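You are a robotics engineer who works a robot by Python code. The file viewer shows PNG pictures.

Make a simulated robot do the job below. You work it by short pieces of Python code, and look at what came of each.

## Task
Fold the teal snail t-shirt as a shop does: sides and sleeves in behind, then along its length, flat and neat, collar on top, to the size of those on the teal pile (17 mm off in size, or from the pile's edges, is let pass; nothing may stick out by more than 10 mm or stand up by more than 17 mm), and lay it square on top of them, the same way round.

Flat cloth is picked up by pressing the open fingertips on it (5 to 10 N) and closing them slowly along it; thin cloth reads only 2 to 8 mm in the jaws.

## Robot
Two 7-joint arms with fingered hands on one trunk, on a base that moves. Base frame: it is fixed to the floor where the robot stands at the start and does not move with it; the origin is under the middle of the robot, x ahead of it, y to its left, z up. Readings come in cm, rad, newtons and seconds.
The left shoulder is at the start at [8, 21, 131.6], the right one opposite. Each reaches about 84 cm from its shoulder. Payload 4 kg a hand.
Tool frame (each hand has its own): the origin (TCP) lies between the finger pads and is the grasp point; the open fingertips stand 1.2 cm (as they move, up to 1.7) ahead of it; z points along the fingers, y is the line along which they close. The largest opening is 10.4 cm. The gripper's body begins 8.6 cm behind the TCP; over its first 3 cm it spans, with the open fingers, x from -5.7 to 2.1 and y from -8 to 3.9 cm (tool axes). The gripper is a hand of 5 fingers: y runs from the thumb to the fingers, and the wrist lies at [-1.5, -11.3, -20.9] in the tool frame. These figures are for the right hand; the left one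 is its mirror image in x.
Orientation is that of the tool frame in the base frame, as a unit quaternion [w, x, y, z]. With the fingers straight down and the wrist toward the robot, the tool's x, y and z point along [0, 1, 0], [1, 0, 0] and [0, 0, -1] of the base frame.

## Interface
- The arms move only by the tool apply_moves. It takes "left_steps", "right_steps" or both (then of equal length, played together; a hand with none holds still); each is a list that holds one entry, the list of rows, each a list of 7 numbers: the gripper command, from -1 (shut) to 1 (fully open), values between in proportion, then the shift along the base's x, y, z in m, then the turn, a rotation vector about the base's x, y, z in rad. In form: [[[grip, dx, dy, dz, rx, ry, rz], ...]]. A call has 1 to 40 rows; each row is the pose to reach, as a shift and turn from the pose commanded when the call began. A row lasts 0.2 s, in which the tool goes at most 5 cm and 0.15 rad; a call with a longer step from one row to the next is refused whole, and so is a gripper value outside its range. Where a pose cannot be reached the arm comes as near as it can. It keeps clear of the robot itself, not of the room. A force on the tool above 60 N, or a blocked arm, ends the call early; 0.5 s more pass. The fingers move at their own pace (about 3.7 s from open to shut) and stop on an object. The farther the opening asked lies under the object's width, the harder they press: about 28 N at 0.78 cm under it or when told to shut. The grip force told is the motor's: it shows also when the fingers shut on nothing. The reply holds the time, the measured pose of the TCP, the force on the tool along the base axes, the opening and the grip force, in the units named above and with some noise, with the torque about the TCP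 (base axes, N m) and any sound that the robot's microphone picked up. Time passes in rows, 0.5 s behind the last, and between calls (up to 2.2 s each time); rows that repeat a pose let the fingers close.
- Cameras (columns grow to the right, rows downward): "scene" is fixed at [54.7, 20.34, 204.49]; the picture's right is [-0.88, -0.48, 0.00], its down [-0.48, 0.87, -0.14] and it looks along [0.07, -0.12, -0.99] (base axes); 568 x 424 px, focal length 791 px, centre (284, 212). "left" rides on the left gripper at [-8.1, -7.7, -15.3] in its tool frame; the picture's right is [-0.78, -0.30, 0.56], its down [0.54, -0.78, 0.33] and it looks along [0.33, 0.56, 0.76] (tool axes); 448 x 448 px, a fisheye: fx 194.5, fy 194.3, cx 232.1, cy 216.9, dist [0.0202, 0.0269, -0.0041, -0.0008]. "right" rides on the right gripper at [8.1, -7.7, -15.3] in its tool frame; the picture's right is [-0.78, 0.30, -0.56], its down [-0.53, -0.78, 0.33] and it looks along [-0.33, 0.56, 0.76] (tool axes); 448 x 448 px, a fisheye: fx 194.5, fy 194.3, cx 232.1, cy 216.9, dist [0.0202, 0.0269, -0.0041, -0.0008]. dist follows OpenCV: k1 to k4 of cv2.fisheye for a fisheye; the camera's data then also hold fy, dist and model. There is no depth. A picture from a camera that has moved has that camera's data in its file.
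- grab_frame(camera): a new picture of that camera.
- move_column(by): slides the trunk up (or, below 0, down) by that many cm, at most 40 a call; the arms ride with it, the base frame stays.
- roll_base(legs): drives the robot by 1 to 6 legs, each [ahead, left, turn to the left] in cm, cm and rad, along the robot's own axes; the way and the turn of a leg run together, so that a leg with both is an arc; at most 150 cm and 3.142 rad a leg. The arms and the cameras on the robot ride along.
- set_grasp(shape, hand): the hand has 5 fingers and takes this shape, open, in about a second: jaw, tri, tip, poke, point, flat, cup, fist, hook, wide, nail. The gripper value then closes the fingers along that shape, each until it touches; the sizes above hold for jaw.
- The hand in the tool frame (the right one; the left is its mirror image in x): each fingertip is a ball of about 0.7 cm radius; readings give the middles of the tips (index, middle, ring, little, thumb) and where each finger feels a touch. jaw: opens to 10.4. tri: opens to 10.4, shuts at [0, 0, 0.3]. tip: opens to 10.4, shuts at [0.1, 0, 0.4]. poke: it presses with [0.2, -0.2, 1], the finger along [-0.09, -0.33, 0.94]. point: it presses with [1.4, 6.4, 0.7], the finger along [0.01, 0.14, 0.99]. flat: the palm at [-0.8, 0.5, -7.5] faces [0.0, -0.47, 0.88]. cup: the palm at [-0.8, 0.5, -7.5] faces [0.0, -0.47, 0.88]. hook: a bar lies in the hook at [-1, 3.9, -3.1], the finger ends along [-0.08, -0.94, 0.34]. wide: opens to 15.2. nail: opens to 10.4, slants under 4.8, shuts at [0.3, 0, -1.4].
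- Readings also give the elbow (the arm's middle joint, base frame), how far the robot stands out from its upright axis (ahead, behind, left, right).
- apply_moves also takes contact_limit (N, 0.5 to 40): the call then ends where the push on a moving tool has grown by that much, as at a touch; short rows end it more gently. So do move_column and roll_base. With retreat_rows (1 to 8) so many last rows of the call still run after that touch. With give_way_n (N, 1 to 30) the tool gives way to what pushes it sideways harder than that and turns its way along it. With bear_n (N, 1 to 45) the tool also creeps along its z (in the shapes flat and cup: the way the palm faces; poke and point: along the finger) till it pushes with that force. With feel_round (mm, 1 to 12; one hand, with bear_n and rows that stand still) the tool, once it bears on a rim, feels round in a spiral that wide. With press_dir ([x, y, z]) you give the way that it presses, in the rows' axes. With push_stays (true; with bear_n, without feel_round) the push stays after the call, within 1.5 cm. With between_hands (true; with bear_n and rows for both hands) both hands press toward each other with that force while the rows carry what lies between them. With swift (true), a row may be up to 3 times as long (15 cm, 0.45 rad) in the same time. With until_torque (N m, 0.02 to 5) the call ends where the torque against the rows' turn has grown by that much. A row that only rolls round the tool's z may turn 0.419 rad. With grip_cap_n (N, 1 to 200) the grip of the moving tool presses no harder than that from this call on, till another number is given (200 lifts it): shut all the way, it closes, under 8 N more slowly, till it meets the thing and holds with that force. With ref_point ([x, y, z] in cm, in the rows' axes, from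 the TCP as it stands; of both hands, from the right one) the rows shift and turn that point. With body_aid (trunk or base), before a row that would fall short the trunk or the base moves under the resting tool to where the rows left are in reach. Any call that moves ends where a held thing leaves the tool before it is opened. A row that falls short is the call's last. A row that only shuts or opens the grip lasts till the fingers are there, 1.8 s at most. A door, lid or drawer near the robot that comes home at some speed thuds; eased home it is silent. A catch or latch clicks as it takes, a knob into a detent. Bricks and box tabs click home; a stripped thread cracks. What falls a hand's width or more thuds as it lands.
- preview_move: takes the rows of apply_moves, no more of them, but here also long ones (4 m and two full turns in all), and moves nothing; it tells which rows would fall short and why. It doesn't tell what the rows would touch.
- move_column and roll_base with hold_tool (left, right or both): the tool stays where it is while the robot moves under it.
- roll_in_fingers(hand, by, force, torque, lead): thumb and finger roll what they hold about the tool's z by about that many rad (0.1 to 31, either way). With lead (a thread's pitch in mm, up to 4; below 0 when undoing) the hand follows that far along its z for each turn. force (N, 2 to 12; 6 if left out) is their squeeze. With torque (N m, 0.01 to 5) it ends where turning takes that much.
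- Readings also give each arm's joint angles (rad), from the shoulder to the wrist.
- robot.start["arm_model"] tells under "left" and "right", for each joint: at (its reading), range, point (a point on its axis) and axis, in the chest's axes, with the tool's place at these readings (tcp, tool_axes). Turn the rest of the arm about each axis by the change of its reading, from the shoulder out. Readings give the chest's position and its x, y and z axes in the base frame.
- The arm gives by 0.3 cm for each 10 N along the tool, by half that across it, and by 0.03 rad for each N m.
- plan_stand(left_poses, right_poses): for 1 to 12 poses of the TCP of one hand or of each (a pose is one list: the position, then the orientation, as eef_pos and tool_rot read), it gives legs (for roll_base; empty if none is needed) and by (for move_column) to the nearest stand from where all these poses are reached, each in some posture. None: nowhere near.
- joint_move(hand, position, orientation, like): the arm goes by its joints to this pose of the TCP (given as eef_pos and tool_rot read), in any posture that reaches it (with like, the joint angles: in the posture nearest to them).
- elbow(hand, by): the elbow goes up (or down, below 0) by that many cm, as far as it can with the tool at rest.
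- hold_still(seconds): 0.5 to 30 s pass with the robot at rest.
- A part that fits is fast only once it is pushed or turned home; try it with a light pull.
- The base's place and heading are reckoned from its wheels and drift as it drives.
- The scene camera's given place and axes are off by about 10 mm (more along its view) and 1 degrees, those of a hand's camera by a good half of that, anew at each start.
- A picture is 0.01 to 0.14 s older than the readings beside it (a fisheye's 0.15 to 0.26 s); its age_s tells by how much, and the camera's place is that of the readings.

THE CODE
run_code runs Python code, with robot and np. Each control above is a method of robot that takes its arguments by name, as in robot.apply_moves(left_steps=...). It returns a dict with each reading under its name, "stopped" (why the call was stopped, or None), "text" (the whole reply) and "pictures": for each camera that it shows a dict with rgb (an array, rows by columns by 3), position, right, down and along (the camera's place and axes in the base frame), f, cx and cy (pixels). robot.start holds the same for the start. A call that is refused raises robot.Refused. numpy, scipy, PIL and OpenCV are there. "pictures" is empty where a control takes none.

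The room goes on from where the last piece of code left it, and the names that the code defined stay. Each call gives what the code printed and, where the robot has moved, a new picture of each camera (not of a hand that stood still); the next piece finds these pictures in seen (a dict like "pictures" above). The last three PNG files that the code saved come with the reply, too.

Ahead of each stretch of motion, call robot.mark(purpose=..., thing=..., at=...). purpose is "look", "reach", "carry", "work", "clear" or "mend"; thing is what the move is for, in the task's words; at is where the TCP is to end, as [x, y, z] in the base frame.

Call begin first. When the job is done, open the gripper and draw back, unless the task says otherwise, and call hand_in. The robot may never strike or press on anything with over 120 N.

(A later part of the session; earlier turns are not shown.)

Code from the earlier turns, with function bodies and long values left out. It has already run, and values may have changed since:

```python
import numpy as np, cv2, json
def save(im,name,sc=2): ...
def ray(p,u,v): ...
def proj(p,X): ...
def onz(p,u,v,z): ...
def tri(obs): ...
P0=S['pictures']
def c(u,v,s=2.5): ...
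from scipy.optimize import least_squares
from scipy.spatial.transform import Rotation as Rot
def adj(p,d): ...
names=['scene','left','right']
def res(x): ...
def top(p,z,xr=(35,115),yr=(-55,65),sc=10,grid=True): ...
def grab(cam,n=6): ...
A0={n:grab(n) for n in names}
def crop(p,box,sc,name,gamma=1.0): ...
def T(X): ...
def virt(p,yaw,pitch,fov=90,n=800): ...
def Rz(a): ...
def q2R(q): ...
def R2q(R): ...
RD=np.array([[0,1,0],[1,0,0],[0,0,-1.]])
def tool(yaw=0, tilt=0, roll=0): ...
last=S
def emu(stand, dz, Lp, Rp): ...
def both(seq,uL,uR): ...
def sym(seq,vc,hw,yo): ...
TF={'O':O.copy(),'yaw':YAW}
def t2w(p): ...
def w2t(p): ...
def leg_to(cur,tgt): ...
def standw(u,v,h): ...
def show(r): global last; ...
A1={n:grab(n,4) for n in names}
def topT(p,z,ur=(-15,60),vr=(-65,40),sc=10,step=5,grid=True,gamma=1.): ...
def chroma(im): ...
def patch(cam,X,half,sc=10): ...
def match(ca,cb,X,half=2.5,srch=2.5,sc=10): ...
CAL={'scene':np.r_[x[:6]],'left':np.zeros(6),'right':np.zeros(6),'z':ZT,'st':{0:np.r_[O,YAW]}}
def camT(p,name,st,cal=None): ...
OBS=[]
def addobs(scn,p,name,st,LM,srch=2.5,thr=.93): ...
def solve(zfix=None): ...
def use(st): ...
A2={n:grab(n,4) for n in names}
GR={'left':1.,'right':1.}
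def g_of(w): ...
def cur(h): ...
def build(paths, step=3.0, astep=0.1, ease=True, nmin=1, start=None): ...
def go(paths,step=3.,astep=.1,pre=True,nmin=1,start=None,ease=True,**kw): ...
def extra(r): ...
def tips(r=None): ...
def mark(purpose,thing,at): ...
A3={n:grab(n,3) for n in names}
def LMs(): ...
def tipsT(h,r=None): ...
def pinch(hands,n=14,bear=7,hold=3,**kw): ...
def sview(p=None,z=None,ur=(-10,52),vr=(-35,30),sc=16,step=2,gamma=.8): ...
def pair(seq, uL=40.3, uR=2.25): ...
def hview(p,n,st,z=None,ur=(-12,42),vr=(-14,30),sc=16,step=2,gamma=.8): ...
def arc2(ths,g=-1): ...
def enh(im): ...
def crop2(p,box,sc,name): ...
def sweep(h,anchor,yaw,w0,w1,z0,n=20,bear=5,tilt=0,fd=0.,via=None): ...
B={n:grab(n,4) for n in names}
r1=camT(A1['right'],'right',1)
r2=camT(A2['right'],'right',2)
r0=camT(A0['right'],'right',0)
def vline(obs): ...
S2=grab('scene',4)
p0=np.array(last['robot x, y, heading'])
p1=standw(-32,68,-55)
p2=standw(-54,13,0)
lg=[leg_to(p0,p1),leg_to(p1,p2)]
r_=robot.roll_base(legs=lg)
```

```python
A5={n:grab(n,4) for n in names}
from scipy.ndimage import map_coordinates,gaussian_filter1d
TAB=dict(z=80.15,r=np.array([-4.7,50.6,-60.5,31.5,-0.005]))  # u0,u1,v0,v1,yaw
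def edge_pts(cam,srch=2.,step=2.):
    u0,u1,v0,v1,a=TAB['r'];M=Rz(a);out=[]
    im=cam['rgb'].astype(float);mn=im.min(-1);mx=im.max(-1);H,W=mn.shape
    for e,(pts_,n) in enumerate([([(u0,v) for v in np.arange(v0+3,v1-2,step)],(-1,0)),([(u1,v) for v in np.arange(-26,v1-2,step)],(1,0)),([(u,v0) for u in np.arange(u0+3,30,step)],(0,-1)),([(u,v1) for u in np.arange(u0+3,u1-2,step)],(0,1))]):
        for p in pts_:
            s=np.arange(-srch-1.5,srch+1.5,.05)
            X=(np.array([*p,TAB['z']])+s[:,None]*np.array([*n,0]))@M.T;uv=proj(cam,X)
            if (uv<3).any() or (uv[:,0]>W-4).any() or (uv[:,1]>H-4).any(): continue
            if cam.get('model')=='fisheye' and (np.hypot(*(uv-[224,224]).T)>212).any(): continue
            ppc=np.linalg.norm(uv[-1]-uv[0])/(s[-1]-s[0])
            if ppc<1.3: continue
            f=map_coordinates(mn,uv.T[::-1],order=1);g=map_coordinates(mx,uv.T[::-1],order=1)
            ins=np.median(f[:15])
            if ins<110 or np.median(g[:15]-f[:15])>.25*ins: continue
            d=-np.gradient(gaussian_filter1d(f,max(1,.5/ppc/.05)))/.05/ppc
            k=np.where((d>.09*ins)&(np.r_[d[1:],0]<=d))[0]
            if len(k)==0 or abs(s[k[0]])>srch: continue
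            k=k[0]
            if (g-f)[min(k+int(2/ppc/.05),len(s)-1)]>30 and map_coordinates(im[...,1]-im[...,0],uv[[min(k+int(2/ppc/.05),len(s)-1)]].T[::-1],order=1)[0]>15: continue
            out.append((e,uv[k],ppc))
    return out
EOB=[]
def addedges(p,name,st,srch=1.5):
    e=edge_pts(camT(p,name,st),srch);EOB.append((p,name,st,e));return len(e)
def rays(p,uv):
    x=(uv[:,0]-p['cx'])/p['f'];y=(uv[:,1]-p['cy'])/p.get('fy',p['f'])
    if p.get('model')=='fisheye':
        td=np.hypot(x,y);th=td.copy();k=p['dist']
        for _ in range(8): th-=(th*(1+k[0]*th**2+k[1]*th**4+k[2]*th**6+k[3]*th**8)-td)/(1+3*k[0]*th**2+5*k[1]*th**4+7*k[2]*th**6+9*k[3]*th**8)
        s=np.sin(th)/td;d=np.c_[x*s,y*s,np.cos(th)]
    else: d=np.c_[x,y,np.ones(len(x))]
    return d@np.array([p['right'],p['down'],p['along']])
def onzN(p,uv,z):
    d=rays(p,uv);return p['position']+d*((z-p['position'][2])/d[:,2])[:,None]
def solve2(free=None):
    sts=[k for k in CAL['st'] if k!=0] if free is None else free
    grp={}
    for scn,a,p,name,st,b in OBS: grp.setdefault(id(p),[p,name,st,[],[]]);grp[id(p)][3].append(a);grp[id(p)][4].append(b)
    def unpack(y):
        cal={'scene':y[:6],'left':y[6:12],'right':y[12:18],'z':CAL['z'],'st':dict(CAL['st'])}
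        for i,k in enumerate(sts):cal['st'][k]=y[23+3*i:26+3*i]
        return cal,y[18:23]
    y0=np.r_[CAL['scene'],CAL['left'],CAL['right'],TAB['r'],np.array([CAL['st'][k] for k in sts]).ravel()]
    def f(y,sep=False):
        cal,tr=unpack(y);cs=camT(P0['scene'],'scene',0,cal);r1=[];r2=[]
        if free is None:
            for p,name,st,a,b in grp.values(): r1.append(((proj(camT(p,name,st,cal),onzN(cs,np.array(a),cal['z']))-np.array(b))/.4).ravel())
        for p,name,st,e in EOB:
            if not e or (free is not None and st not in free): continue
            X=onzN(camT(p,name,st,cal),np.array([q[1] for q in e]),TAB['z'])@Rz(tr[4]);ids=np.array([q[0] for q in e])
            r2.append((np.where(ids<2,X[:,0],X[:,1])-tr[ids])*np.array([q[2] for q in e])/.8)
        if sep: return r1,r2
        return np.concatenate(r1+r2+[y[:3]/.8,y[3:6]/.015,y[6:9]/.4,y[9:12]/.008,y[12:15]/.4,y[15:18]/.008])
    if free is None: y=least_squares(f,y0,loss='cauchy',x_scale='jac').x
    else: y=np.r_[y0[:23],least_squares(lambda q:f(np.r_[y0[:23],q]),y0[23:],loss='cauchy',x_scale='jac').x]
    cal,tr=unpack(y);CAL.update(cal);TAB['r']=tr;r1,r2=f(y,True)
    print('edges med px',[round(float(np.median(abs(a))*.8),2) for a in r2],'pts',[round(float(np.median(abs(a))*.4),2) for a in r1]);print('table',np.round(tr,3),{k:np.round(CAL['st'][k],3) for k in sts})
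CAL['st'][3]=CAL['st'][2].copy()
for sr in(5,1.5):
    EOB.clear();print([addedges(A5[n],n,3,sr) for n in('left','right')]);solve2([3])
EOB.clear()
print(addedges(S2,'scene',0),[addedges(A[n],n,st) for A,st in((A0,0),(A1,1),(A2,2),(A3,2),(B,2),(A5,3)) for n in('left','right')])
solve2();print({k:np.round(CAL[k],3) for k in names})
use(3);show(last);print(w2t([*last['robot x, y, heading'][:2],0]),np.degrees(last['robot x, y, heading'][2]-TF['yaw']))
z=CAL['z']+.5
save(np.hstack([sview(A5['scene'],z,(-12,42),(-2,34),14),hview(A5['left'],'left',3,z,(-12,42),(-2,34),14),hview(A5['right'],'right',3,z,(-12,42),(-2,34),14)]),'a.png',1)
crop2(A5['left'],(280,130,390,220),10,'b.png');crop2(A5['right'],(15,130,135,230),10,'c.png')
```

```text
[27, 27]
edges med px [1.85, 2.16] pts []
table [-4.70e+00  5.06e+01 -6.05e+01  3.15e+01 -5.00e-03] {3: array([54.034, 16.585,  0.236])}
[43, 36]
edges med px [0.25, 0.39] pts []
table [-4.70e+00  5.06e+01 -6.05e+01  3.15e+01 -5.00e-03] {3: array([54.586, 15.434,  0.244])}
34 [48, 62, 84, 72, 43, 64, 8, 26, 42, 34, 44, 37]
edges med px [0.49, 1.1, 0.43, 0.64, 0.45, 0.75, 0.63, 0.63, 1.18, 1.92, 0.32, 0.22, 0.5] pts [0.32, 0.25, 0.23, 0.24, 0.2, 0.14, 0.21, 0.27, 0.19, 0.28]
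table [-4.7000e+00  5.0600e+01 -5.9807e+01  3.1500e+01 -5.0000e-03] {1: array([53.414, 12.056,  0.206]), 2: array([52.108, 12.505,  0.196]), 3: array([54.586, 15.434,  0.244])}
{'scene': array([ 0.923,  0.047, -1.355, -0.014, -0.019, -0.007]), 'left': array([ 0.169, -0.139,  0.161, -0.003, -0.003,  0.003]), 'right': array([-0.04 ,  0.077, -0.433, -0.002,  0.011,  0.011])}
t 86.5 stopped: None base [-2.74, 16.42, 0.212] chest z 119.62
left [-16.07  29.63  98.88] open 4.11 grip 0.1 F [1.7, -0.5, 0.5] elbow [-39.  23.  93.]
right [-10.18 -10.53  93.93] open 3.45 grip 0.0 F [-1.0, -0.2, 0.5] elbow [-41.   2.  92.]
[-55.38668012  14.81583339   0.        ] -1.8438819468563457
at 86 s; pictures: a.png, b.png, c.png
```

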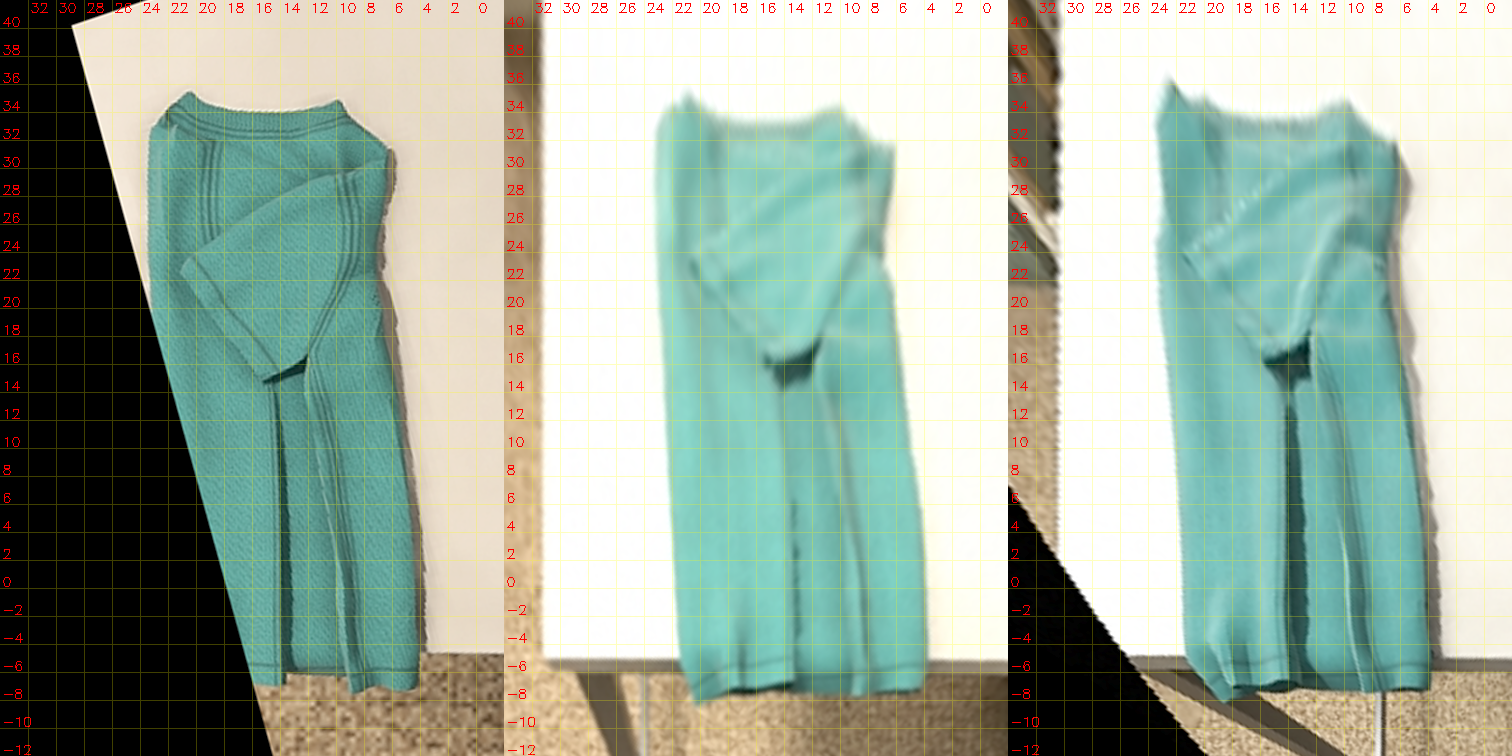

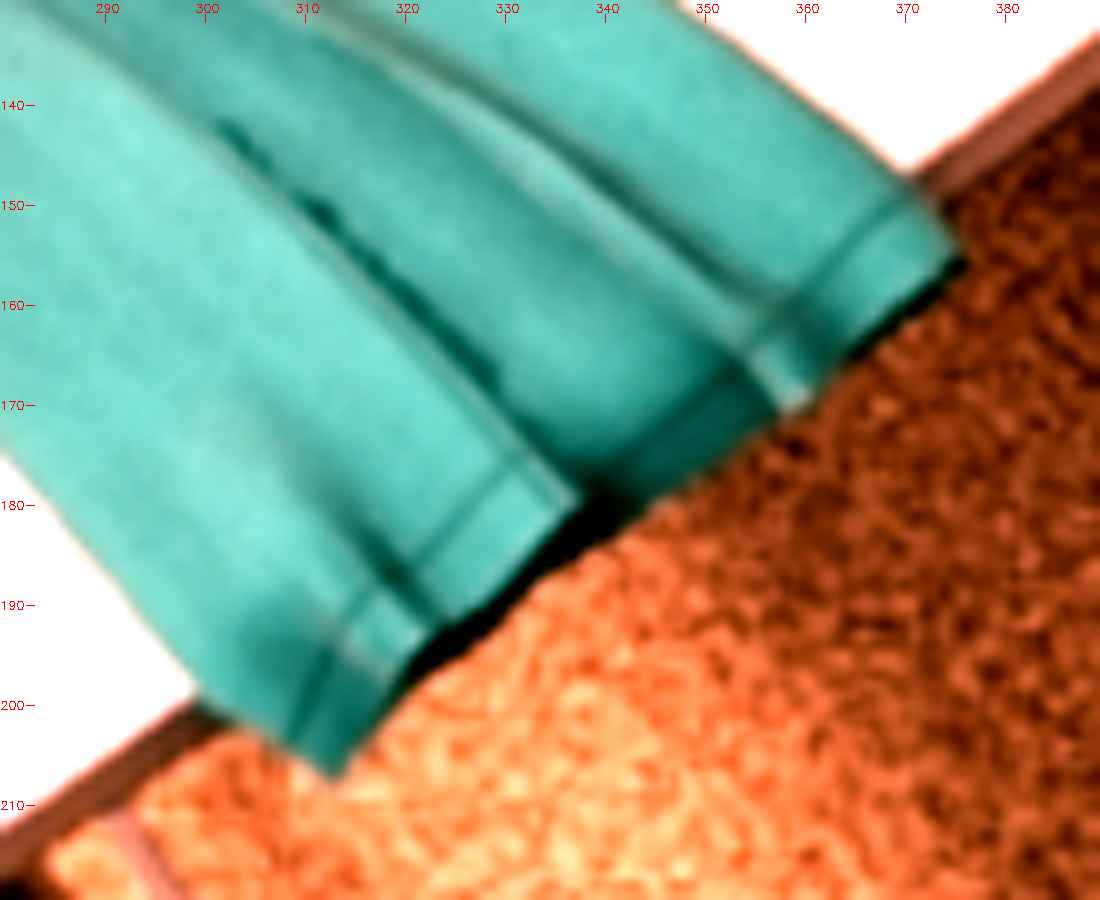

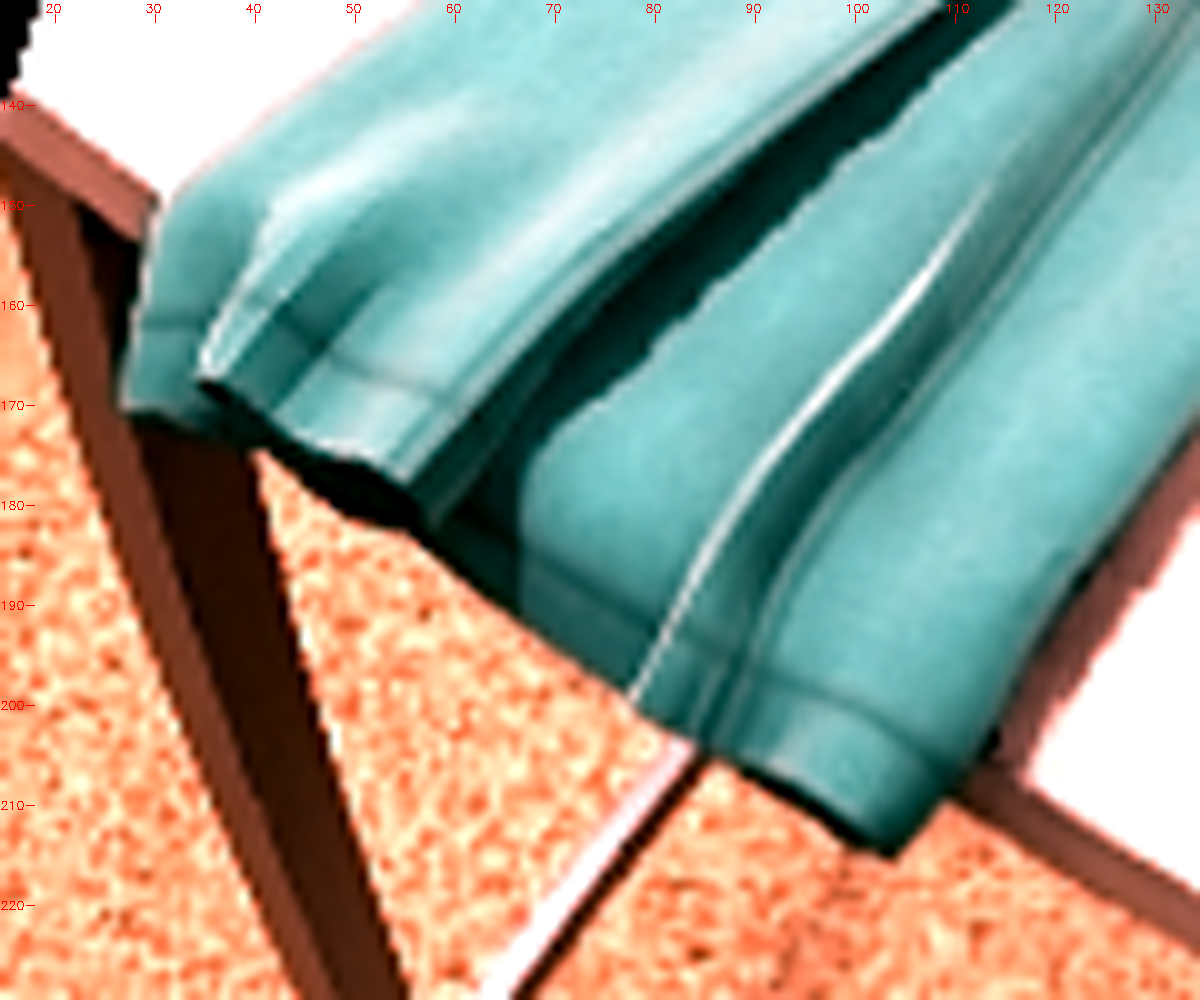

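```python
_ls=least_squares
def least_squares(f,y0,loss='linear',x_scale=1.,**k):
    s=_ls(f,y0,loss='soft_l1',f_scale=1.,max_nfev=40)
    if loss=='cauchy':
        for _ in range(3):
            w=1/np.sqrt(1+f(s.x)**2/4);s=_ls(lambda y:f(y)*w,s.x,method='lm',max_nfev=600)
    return s
solve2();print({k:np.round(CAL[k],3) for k in names})
use(3);show(last);print(w2t([*last['robot x, y, heading'][:2],0]),np.degrees(last['robot x, y, heading'][2]-TF['yaw']))
cs=camT(A5['scene'],'scene',0);cl=camT(A5['left'],'left',3);cr=camT(A5['right'],'right',3)
for nm,o in {'L corner':[(cl,312.7,207.5),(cr,26.7,170.3)],'L pleat':[(cl,319,196),(cr,34.5,167)],'L flap end':[(cl,337.5,179.5),(cr,56,178)],'R flap end':[(cl,358,171),(cr,78,200)],'R corner':[(cl,376,155.5),(cr,103.5,215)],'table corner':[(cl,*c(262,228,1)),]}.items():
    if len(o)>1: X,e=tri(o);print(nm,np.round(X,1),e)
crop2(A5['scene'],(290,330,360,424),10,'a.png')
for nm,q in {'neckL':(47,376),'neckR':(73,310)}.items(): print(nm,np.round(onz(cs,*q,80.5),1))
```

```text
edges med px [0.21, 0.22, 0.15, 0.21, 0.14, 0.1, 0.24, 0.23, 0.2, 1.35, 0.36, 0.15, 0.25] pts [0.37, 0.17, 0.39, 0.24, 0.36, 0.22, 0.55, 0.43, 0.45, 0.2]
table [-5.0230e+00  5.0788e+01 -5.9944e+01  3.2078e+01 -1.0000e-03] {1: array([53.706, 12.162,  0.205]), 2: array([52.458, 12.447,  0.198]), 3: array([54.988, 15.075,  0.244])}
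{'scene': array([ 0.244, -0.273, -1.072, -0.011, -0.022, -0.003]), 'left': array([-0.071,  0.05 ,  0.052, -0.003,  0.   , -0.001]), 'right': array([ 0.107,  0.11 , -0.718, -0.   ,  0.009,  0.005])}
t 86.5 stopped: None base [-2.74, 16.42, 0.212] chest z 119.62
left [-16.36  30.08  98.88] open 4.11 grip 0.1 F [1.7, -0.5, 0.5] elbow [-39.  24.  93.]
right [-10.49 -10.09  93.93] open 3.45 grip 0.0 F [-1.0, -0.2, 0.5] elbow [-41.   2.  92.]
[-55.68527011  15.27866053   0.        ] -1.8611872222197936
L corner [-7.8 20.8 78.8] [array([0.3, 0.4]), array([ 0.3, -0.5])]
L pleat [-7.5 18.7 80.9] [array([0.1, 0.2]), array([ 0.1, -0.3])]
L flap end [-7.2 14.  81.4] [array([0., 0.]), array([ 0. , -0.1])]
R flap end [-7.5  9.4 80. ] [array([-0.1, -0.2]), array([-0.1,  0.2])]
R corner [-7.4  4.6 80.4] [array([0., 0.]), array([ 0. , -0.1])]
neckL [35.3 20.7 80.5]
neckR [34.6 10.1 80.5]
at 86 s; pictures: a.png
```

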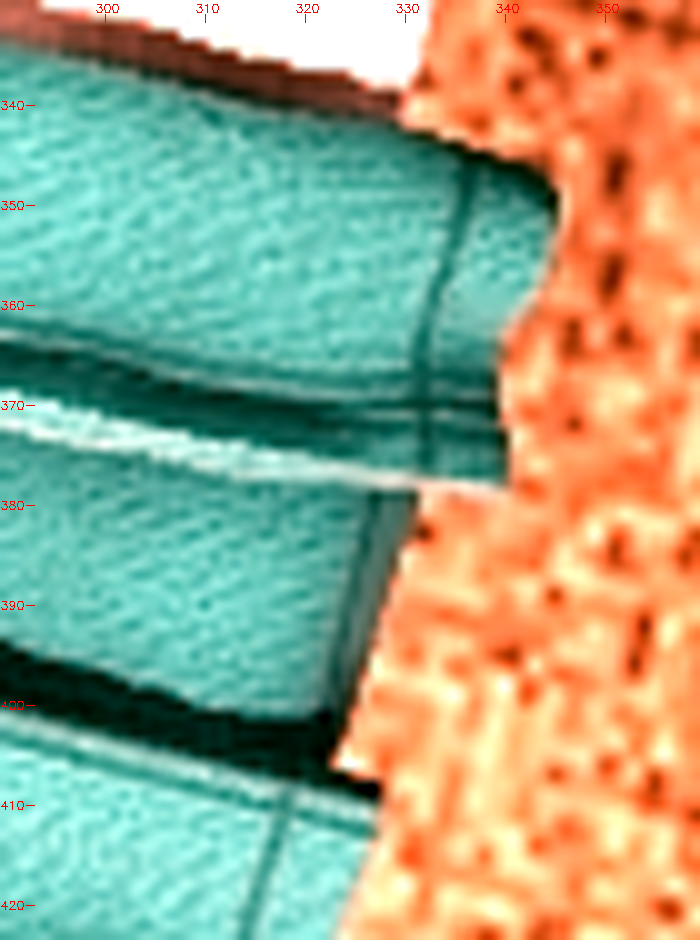

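```python
def tl(yaw,tilt,splay): return Rz(np.radians(yaw))@Rot.from_rotvec([0,-np.radians(tilt),0]).as_matrix()@Rot.from_rotvec([np.radians(splay),0,0]).as_matrix()@RD
mark('reach','teal snail t-shirt, hem corners',[-6.2,13.2,80.5])
g=g_of(6.5)
path={'left':[((-15,25,90),tl(0,45,-10),g),((-13,21.3,81),tl(0,85,-18),g),((-9.5,20.4,80.2),tl(0,90,-18),g)],
      'right':[((-14,-2,88),tl(0,45,10),g),((-13,5,81),tl(0,85,18),g),((-9.5,6.0,80.2),tl(0,90,18),g)]}
full={h:w+[((-6.25,19.4 if h=='left' else 7.0,80.6),w[-1][1],g)] for h,w in path.items()}
print(robot.preview_move(**build(full,3,.12))['text'])
go(path,step=2.5,astep=.1)
B={n:grab(n,4) for n in names}
save(B['left']['rgb'],'l.png',2.4);save(B['right']['rgb'],'r.png',2.4)
```

```text
every row is in reach
left fingertips at the last pose, as now bent (base frame): [[44.5, 31.9, 83.3], [44.6, 33.6, 83.3], [44.3, 35.2, 83.3], [43.3, 36.8, 83.5], [44.5, 32.5, 77.8]]
right fingertips at the last pose, as now bent (base frame): [[47.2, 21.2, 83.1], [48.1, 19.8, 83.1], [48.6, 18.1, 83.1], [48.4, 16.2, 83.3], [47.4, 20.7, 78.1]]
t 91.6 stopped: None base [-2.85, 16.33, 0.215] chest z 119.6
left [-9.63 20.7  80.28] open 6.33 grip 0.1 F [2.3, -3.4, 2.2] elbow [-48.  40.  90.]
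right [-9.47  6.16 80.25] open 6.42 grip 0.0 F [-2.7, -4.6, -1.0] elbow [-50.  -6.  90.]
  > left joints allow a turn about the tool's z of: [0.0, 0.0]
  > right joints allow a turn about the tool's z of: [2.967, -2.967]
at 92 s; pictures: scene, right, left, l.png, r.png
```

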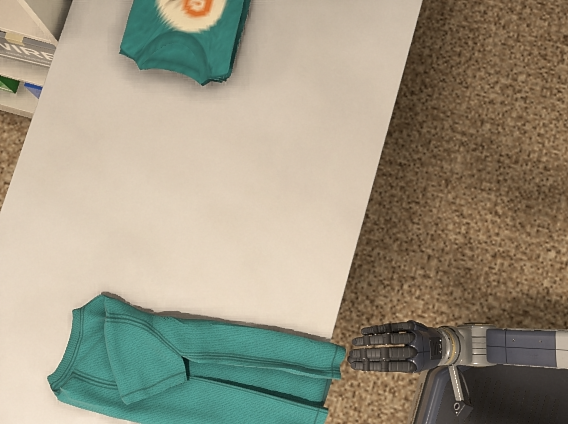

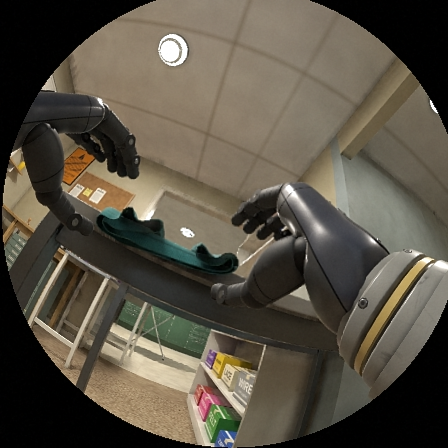

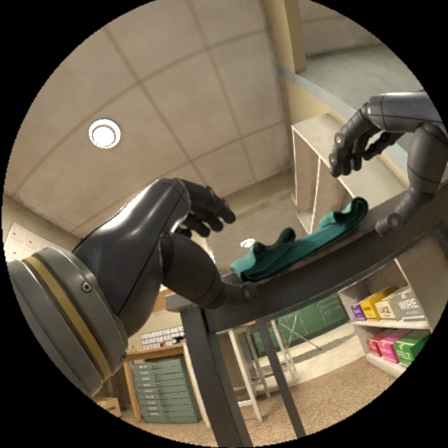

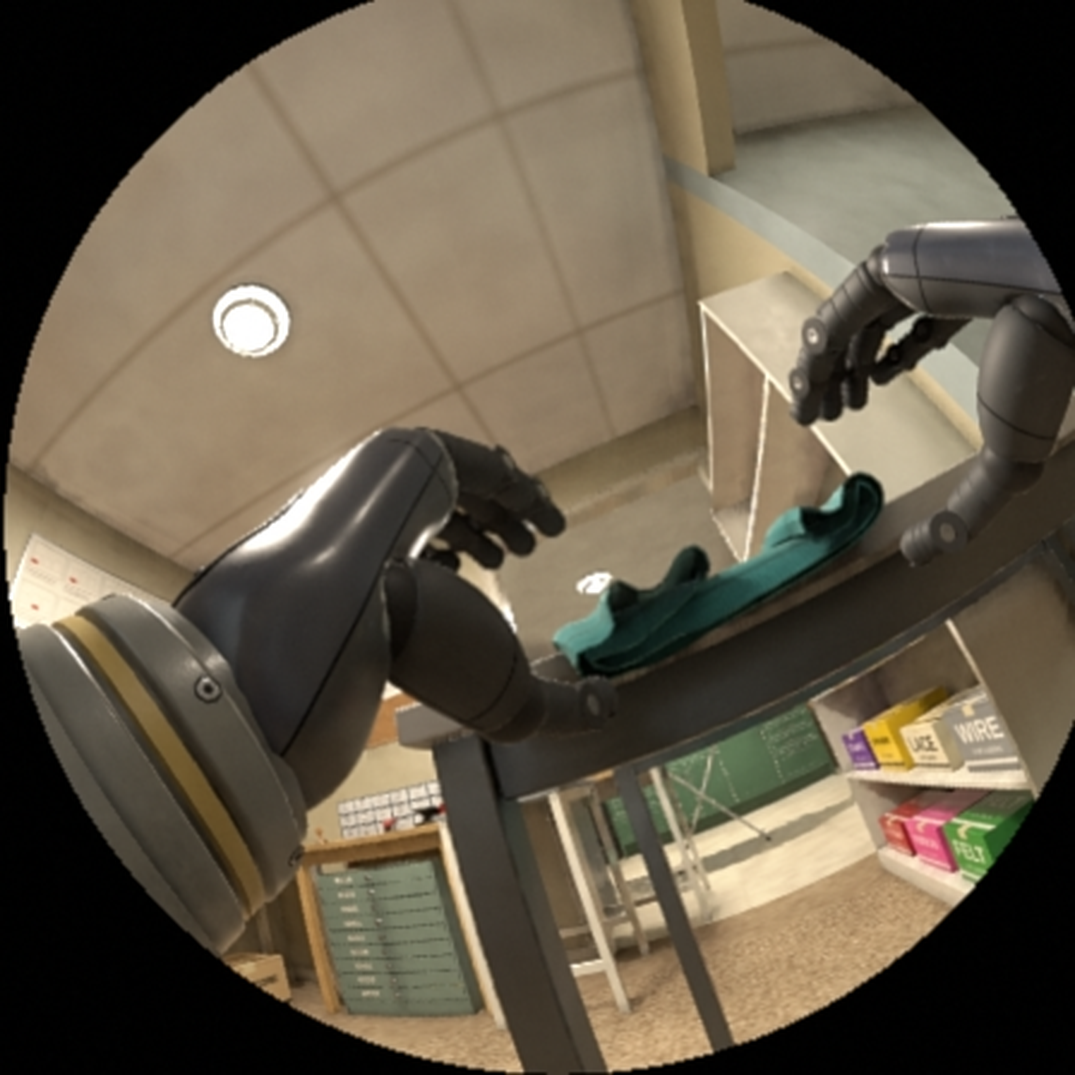

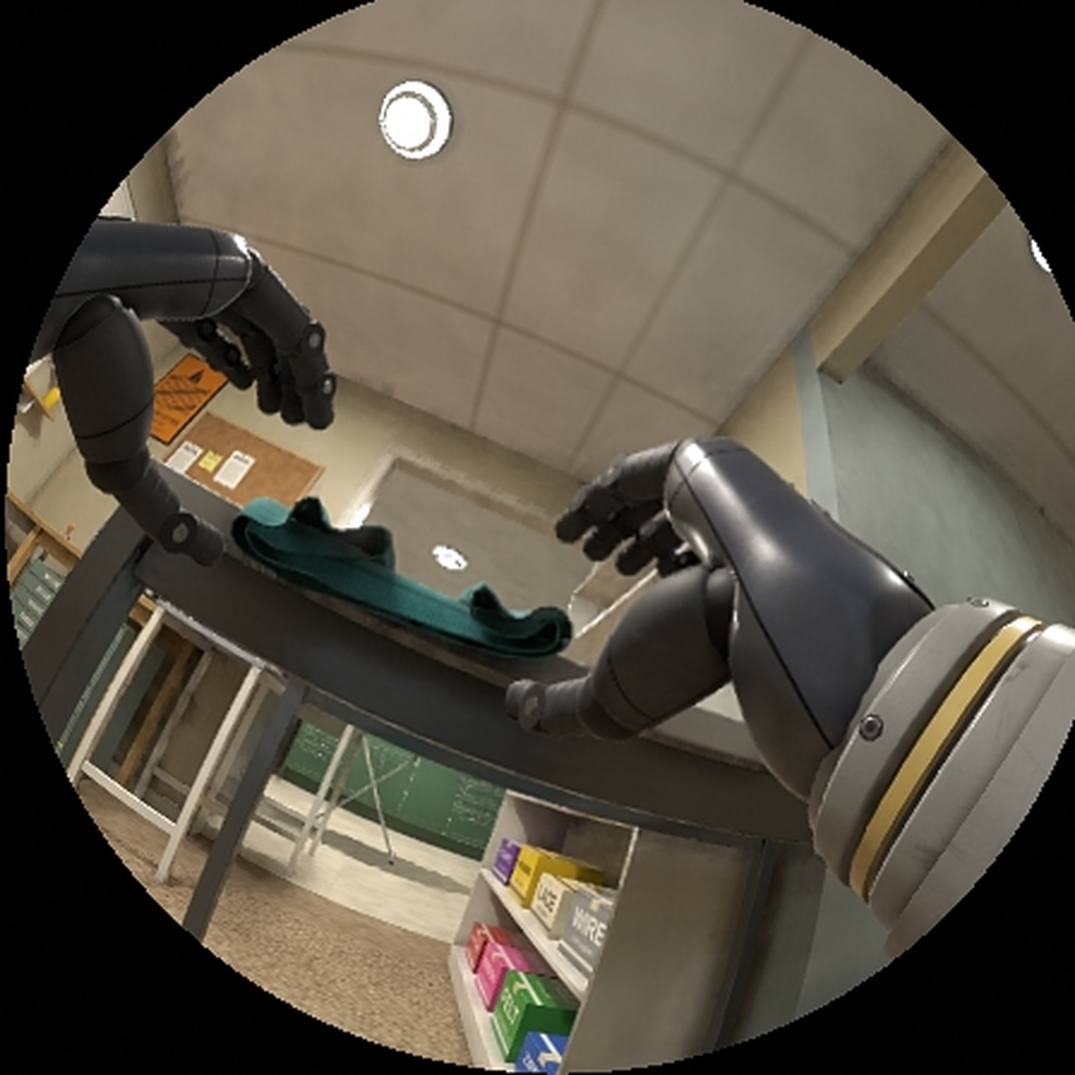

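```python
cl=camT(B['left'],'left',3);cr=camT(B['right'],'right',3)
crop(B['left'],(220,185,380,295),8,'a.png',.5);crop(B['right'],(85,195,245,290),8,'b.png',.5)
print(cl['position'],cr['position'])
def front(cam,u,vr=(0,26),zr=(74,86),sc=50):
    vs=np.arange(vr[1],vr[0],-1/sc);zs=np.arange(zr[1],zr[0],-1/sc);Z,V=np.meshgrid(zs,vs,indexing='ij')
    uv=proj(cam,np.stack([np.full_like(Z,u),V,Z],-1)).astype(np.float32)
    im=(255*(cv2.remap(cam['rgb'],uv[...,0],uv[...,1],cv2.INTER_CUBIC)/255.)**.5).astype(np.uint8);ov=im.copy()
    for g in range(int(zr[0]),int(zr[1])):
        k=int((zr[1]-g)*sc);cv2.line(ov,(0,k),(im.shape[1],k),(255,255,0),1);cv2.putText(im,str(g),(2,k-2),0,.45,(255,0,0),1)
    for g in range(int(vr[0]),int(vr[1]),2):
        k=int((vr[1]-g)*sc);cv2.line(ov,(k,0),(k,im.shape[0]),(255,255,0),1);cv2.putText(im,str(g),(k+2,12),0,.45,(255,0,0),1)
    return cv2.addWeighted(im,.8,ov,.2,0)
save(np.vstack([front(cl,-7,zr=(75,84)),front(cr,-7,zr=(75,84))]),'c.png',1)
```

```text
[-26.63716913  17.84130835  72.77976672] [-27.04024637   9.20678227  72.17869965]
at 92 s; pictures: a.png, b.png, c.png
```

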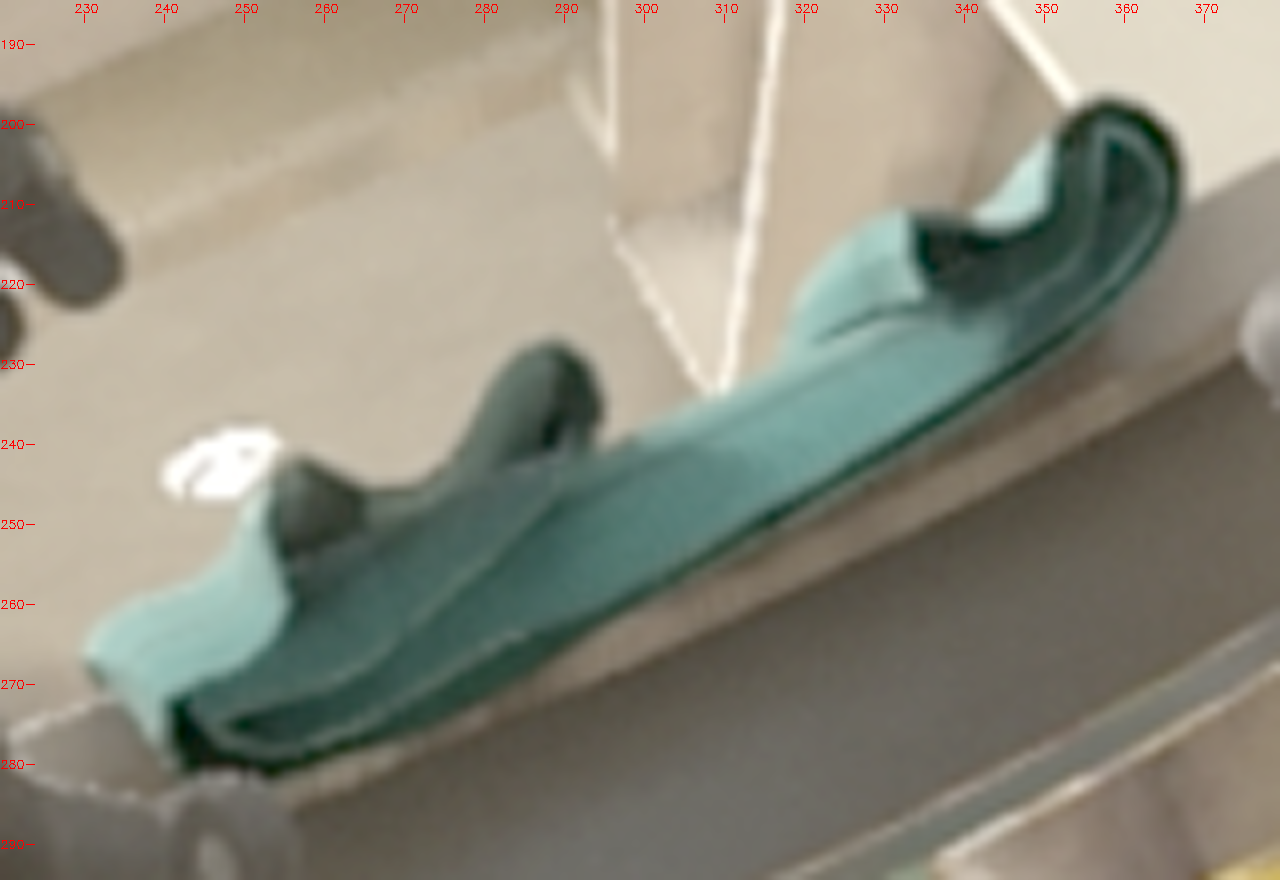

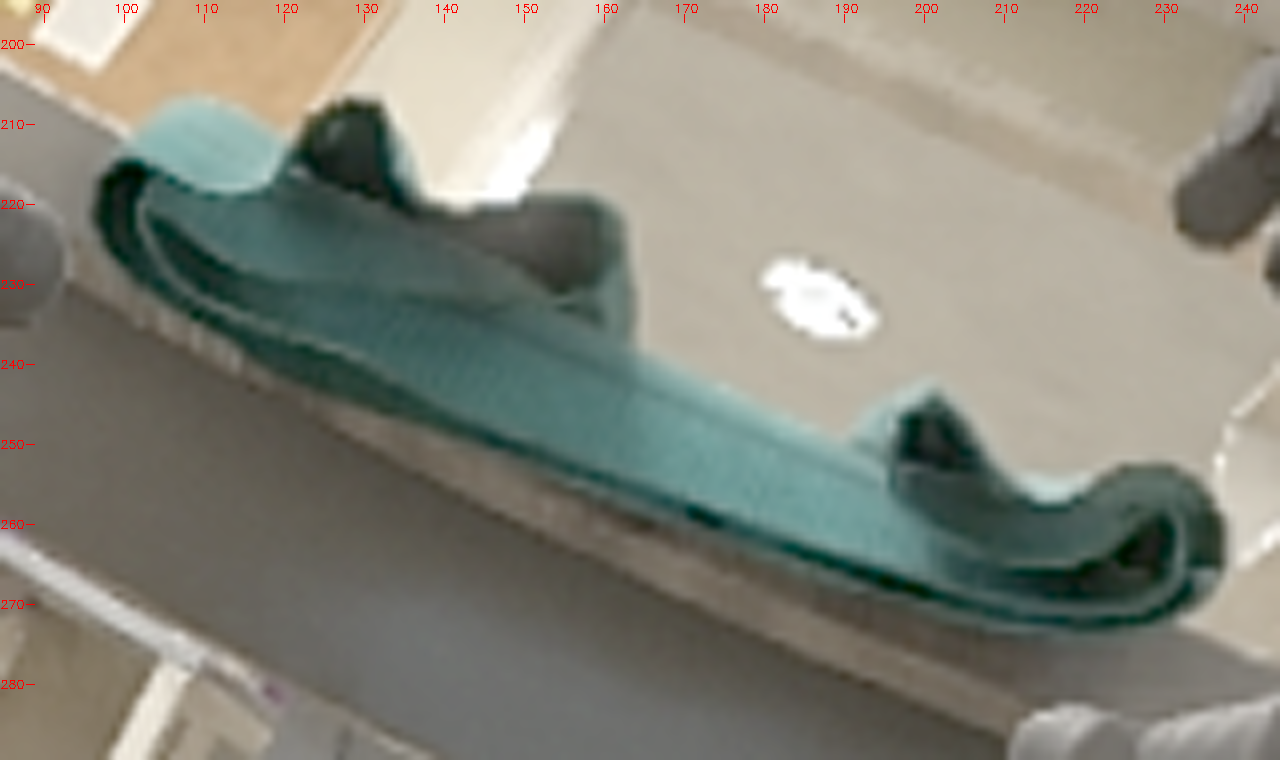

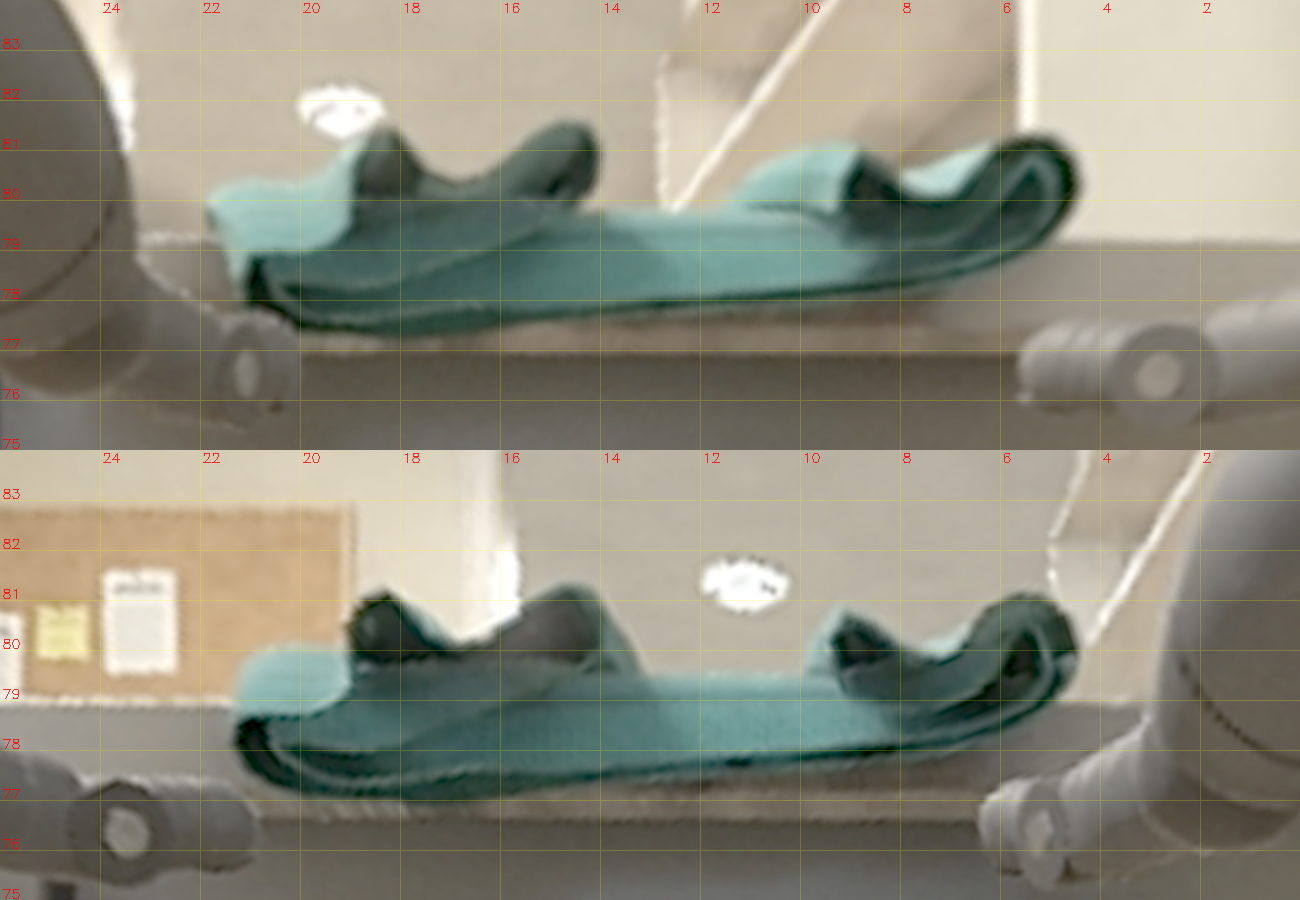

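```python
RLh=tl(0,90,-18);RRh=tl(0,90,18);g=GR['left']
go({'left':[((-8.6,20.1,79.5),RLh,g),((-6.2,19.3,79.5),RLh,g)],'right':[((-8.6,6.1,79.7),RRh,g),((-6.2,6.8,79.7),RRh,g)]},step=.7,contact_limit=7)
mark('work','teal snail t-shirt: grip the hem corners',[-6.2,13,80.8])
if not last['stopped']:
    go({'left':[((-6.2,19.3,80.4),RLh,g_of(3.5)),((-6.2,19.3,80.8),RLh,-1)],'right':[((-6.2,6.8,80.5),RRh,g_of(3.5)),((-6.2,6.8,80.8),RRh,-1)]},nmin=16,ease=False,grip_cap_n=16)
tips()
B={n:grab(n,3) for n in names}
crop(B['left'],(170,150,390,300),6,'a.png',.6);crop(B['right'],(70,160,290,310),6,'b.png',.6)
```

```text
NOT RUN: left hand would fall short: row 1, 2, 3, 4, 5, 6, 7 (row 1: joint 1, 5, 7 at its end (1 is at the shoulder); short by 0.7 cm and 0.0 rad; another posture of the arm reaches the last pose; with body_aid the robot looks for a place from which the rows are in reach)
left fingertips at the last pose, as now bent (base frame): [[44.8, 31.5, 83.3], [44.9, 33.2, 83.3], [44.6, 34.8, 83.4], [43.5, 36.5, 83.6], [44.7, 32.2, 75.4]]
right fingertips at the last pose, as now bent (base frame): [[47.3, 20.9, 83.6], [48.2, 19.4, 83.7], [48.8, 17.8, 83.7], [48.5, 15.9, 83.9], [47.5, 20.4, 75.7]]
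NOT RUN: left hand would fall short: row 1, 2, 3, 4, 5, 6, 7, 8, 9, 10, 11, 12, 13, 14, 15, 16 (row 1: joint 1, 5, 7 at its end (1 is at the shoulder); short by 0.7 cm and 0.0 rad; another posture of the arm reaches the last pose; with body_aid the robot looks for a place from which the rows are in reach)
left fingertips at the last pose, as now bent (base frame): [[44.8, 31.5, 84.6], [44.9, 33.2, 84.6], [44.6, 34.8, 84.7], [43.5, 36.5, 84.9], [44.7, 32.2, 76.7]]
right fingertips at the last pose, as now bent (base frame): [[47.3, 20.9, 84.7], [48.2, 19.4, 84.8], [48.8, 17.8, 84.8], [48.5, 15.9, 85.0], [47.5, 20.4, 76.8]]
left 6.33 [[-0.66, 3.87, 0.44], [1.06, 3.95, 0.41], [2.7, 4.06, -0.09], [4.32, 4.25, -1.18], [0.05, -3.99, 0.3]]
right 6.42 [[0.58, 3.83, 0.42], [-1.09, 4.06, 0.4], [-2.77, 3.97, -0.05], [-4.31, 4.2, -1.18], [0.03, -4.06, 0.33]]
at 92 s; pictures: scene, a.png, b.png
```

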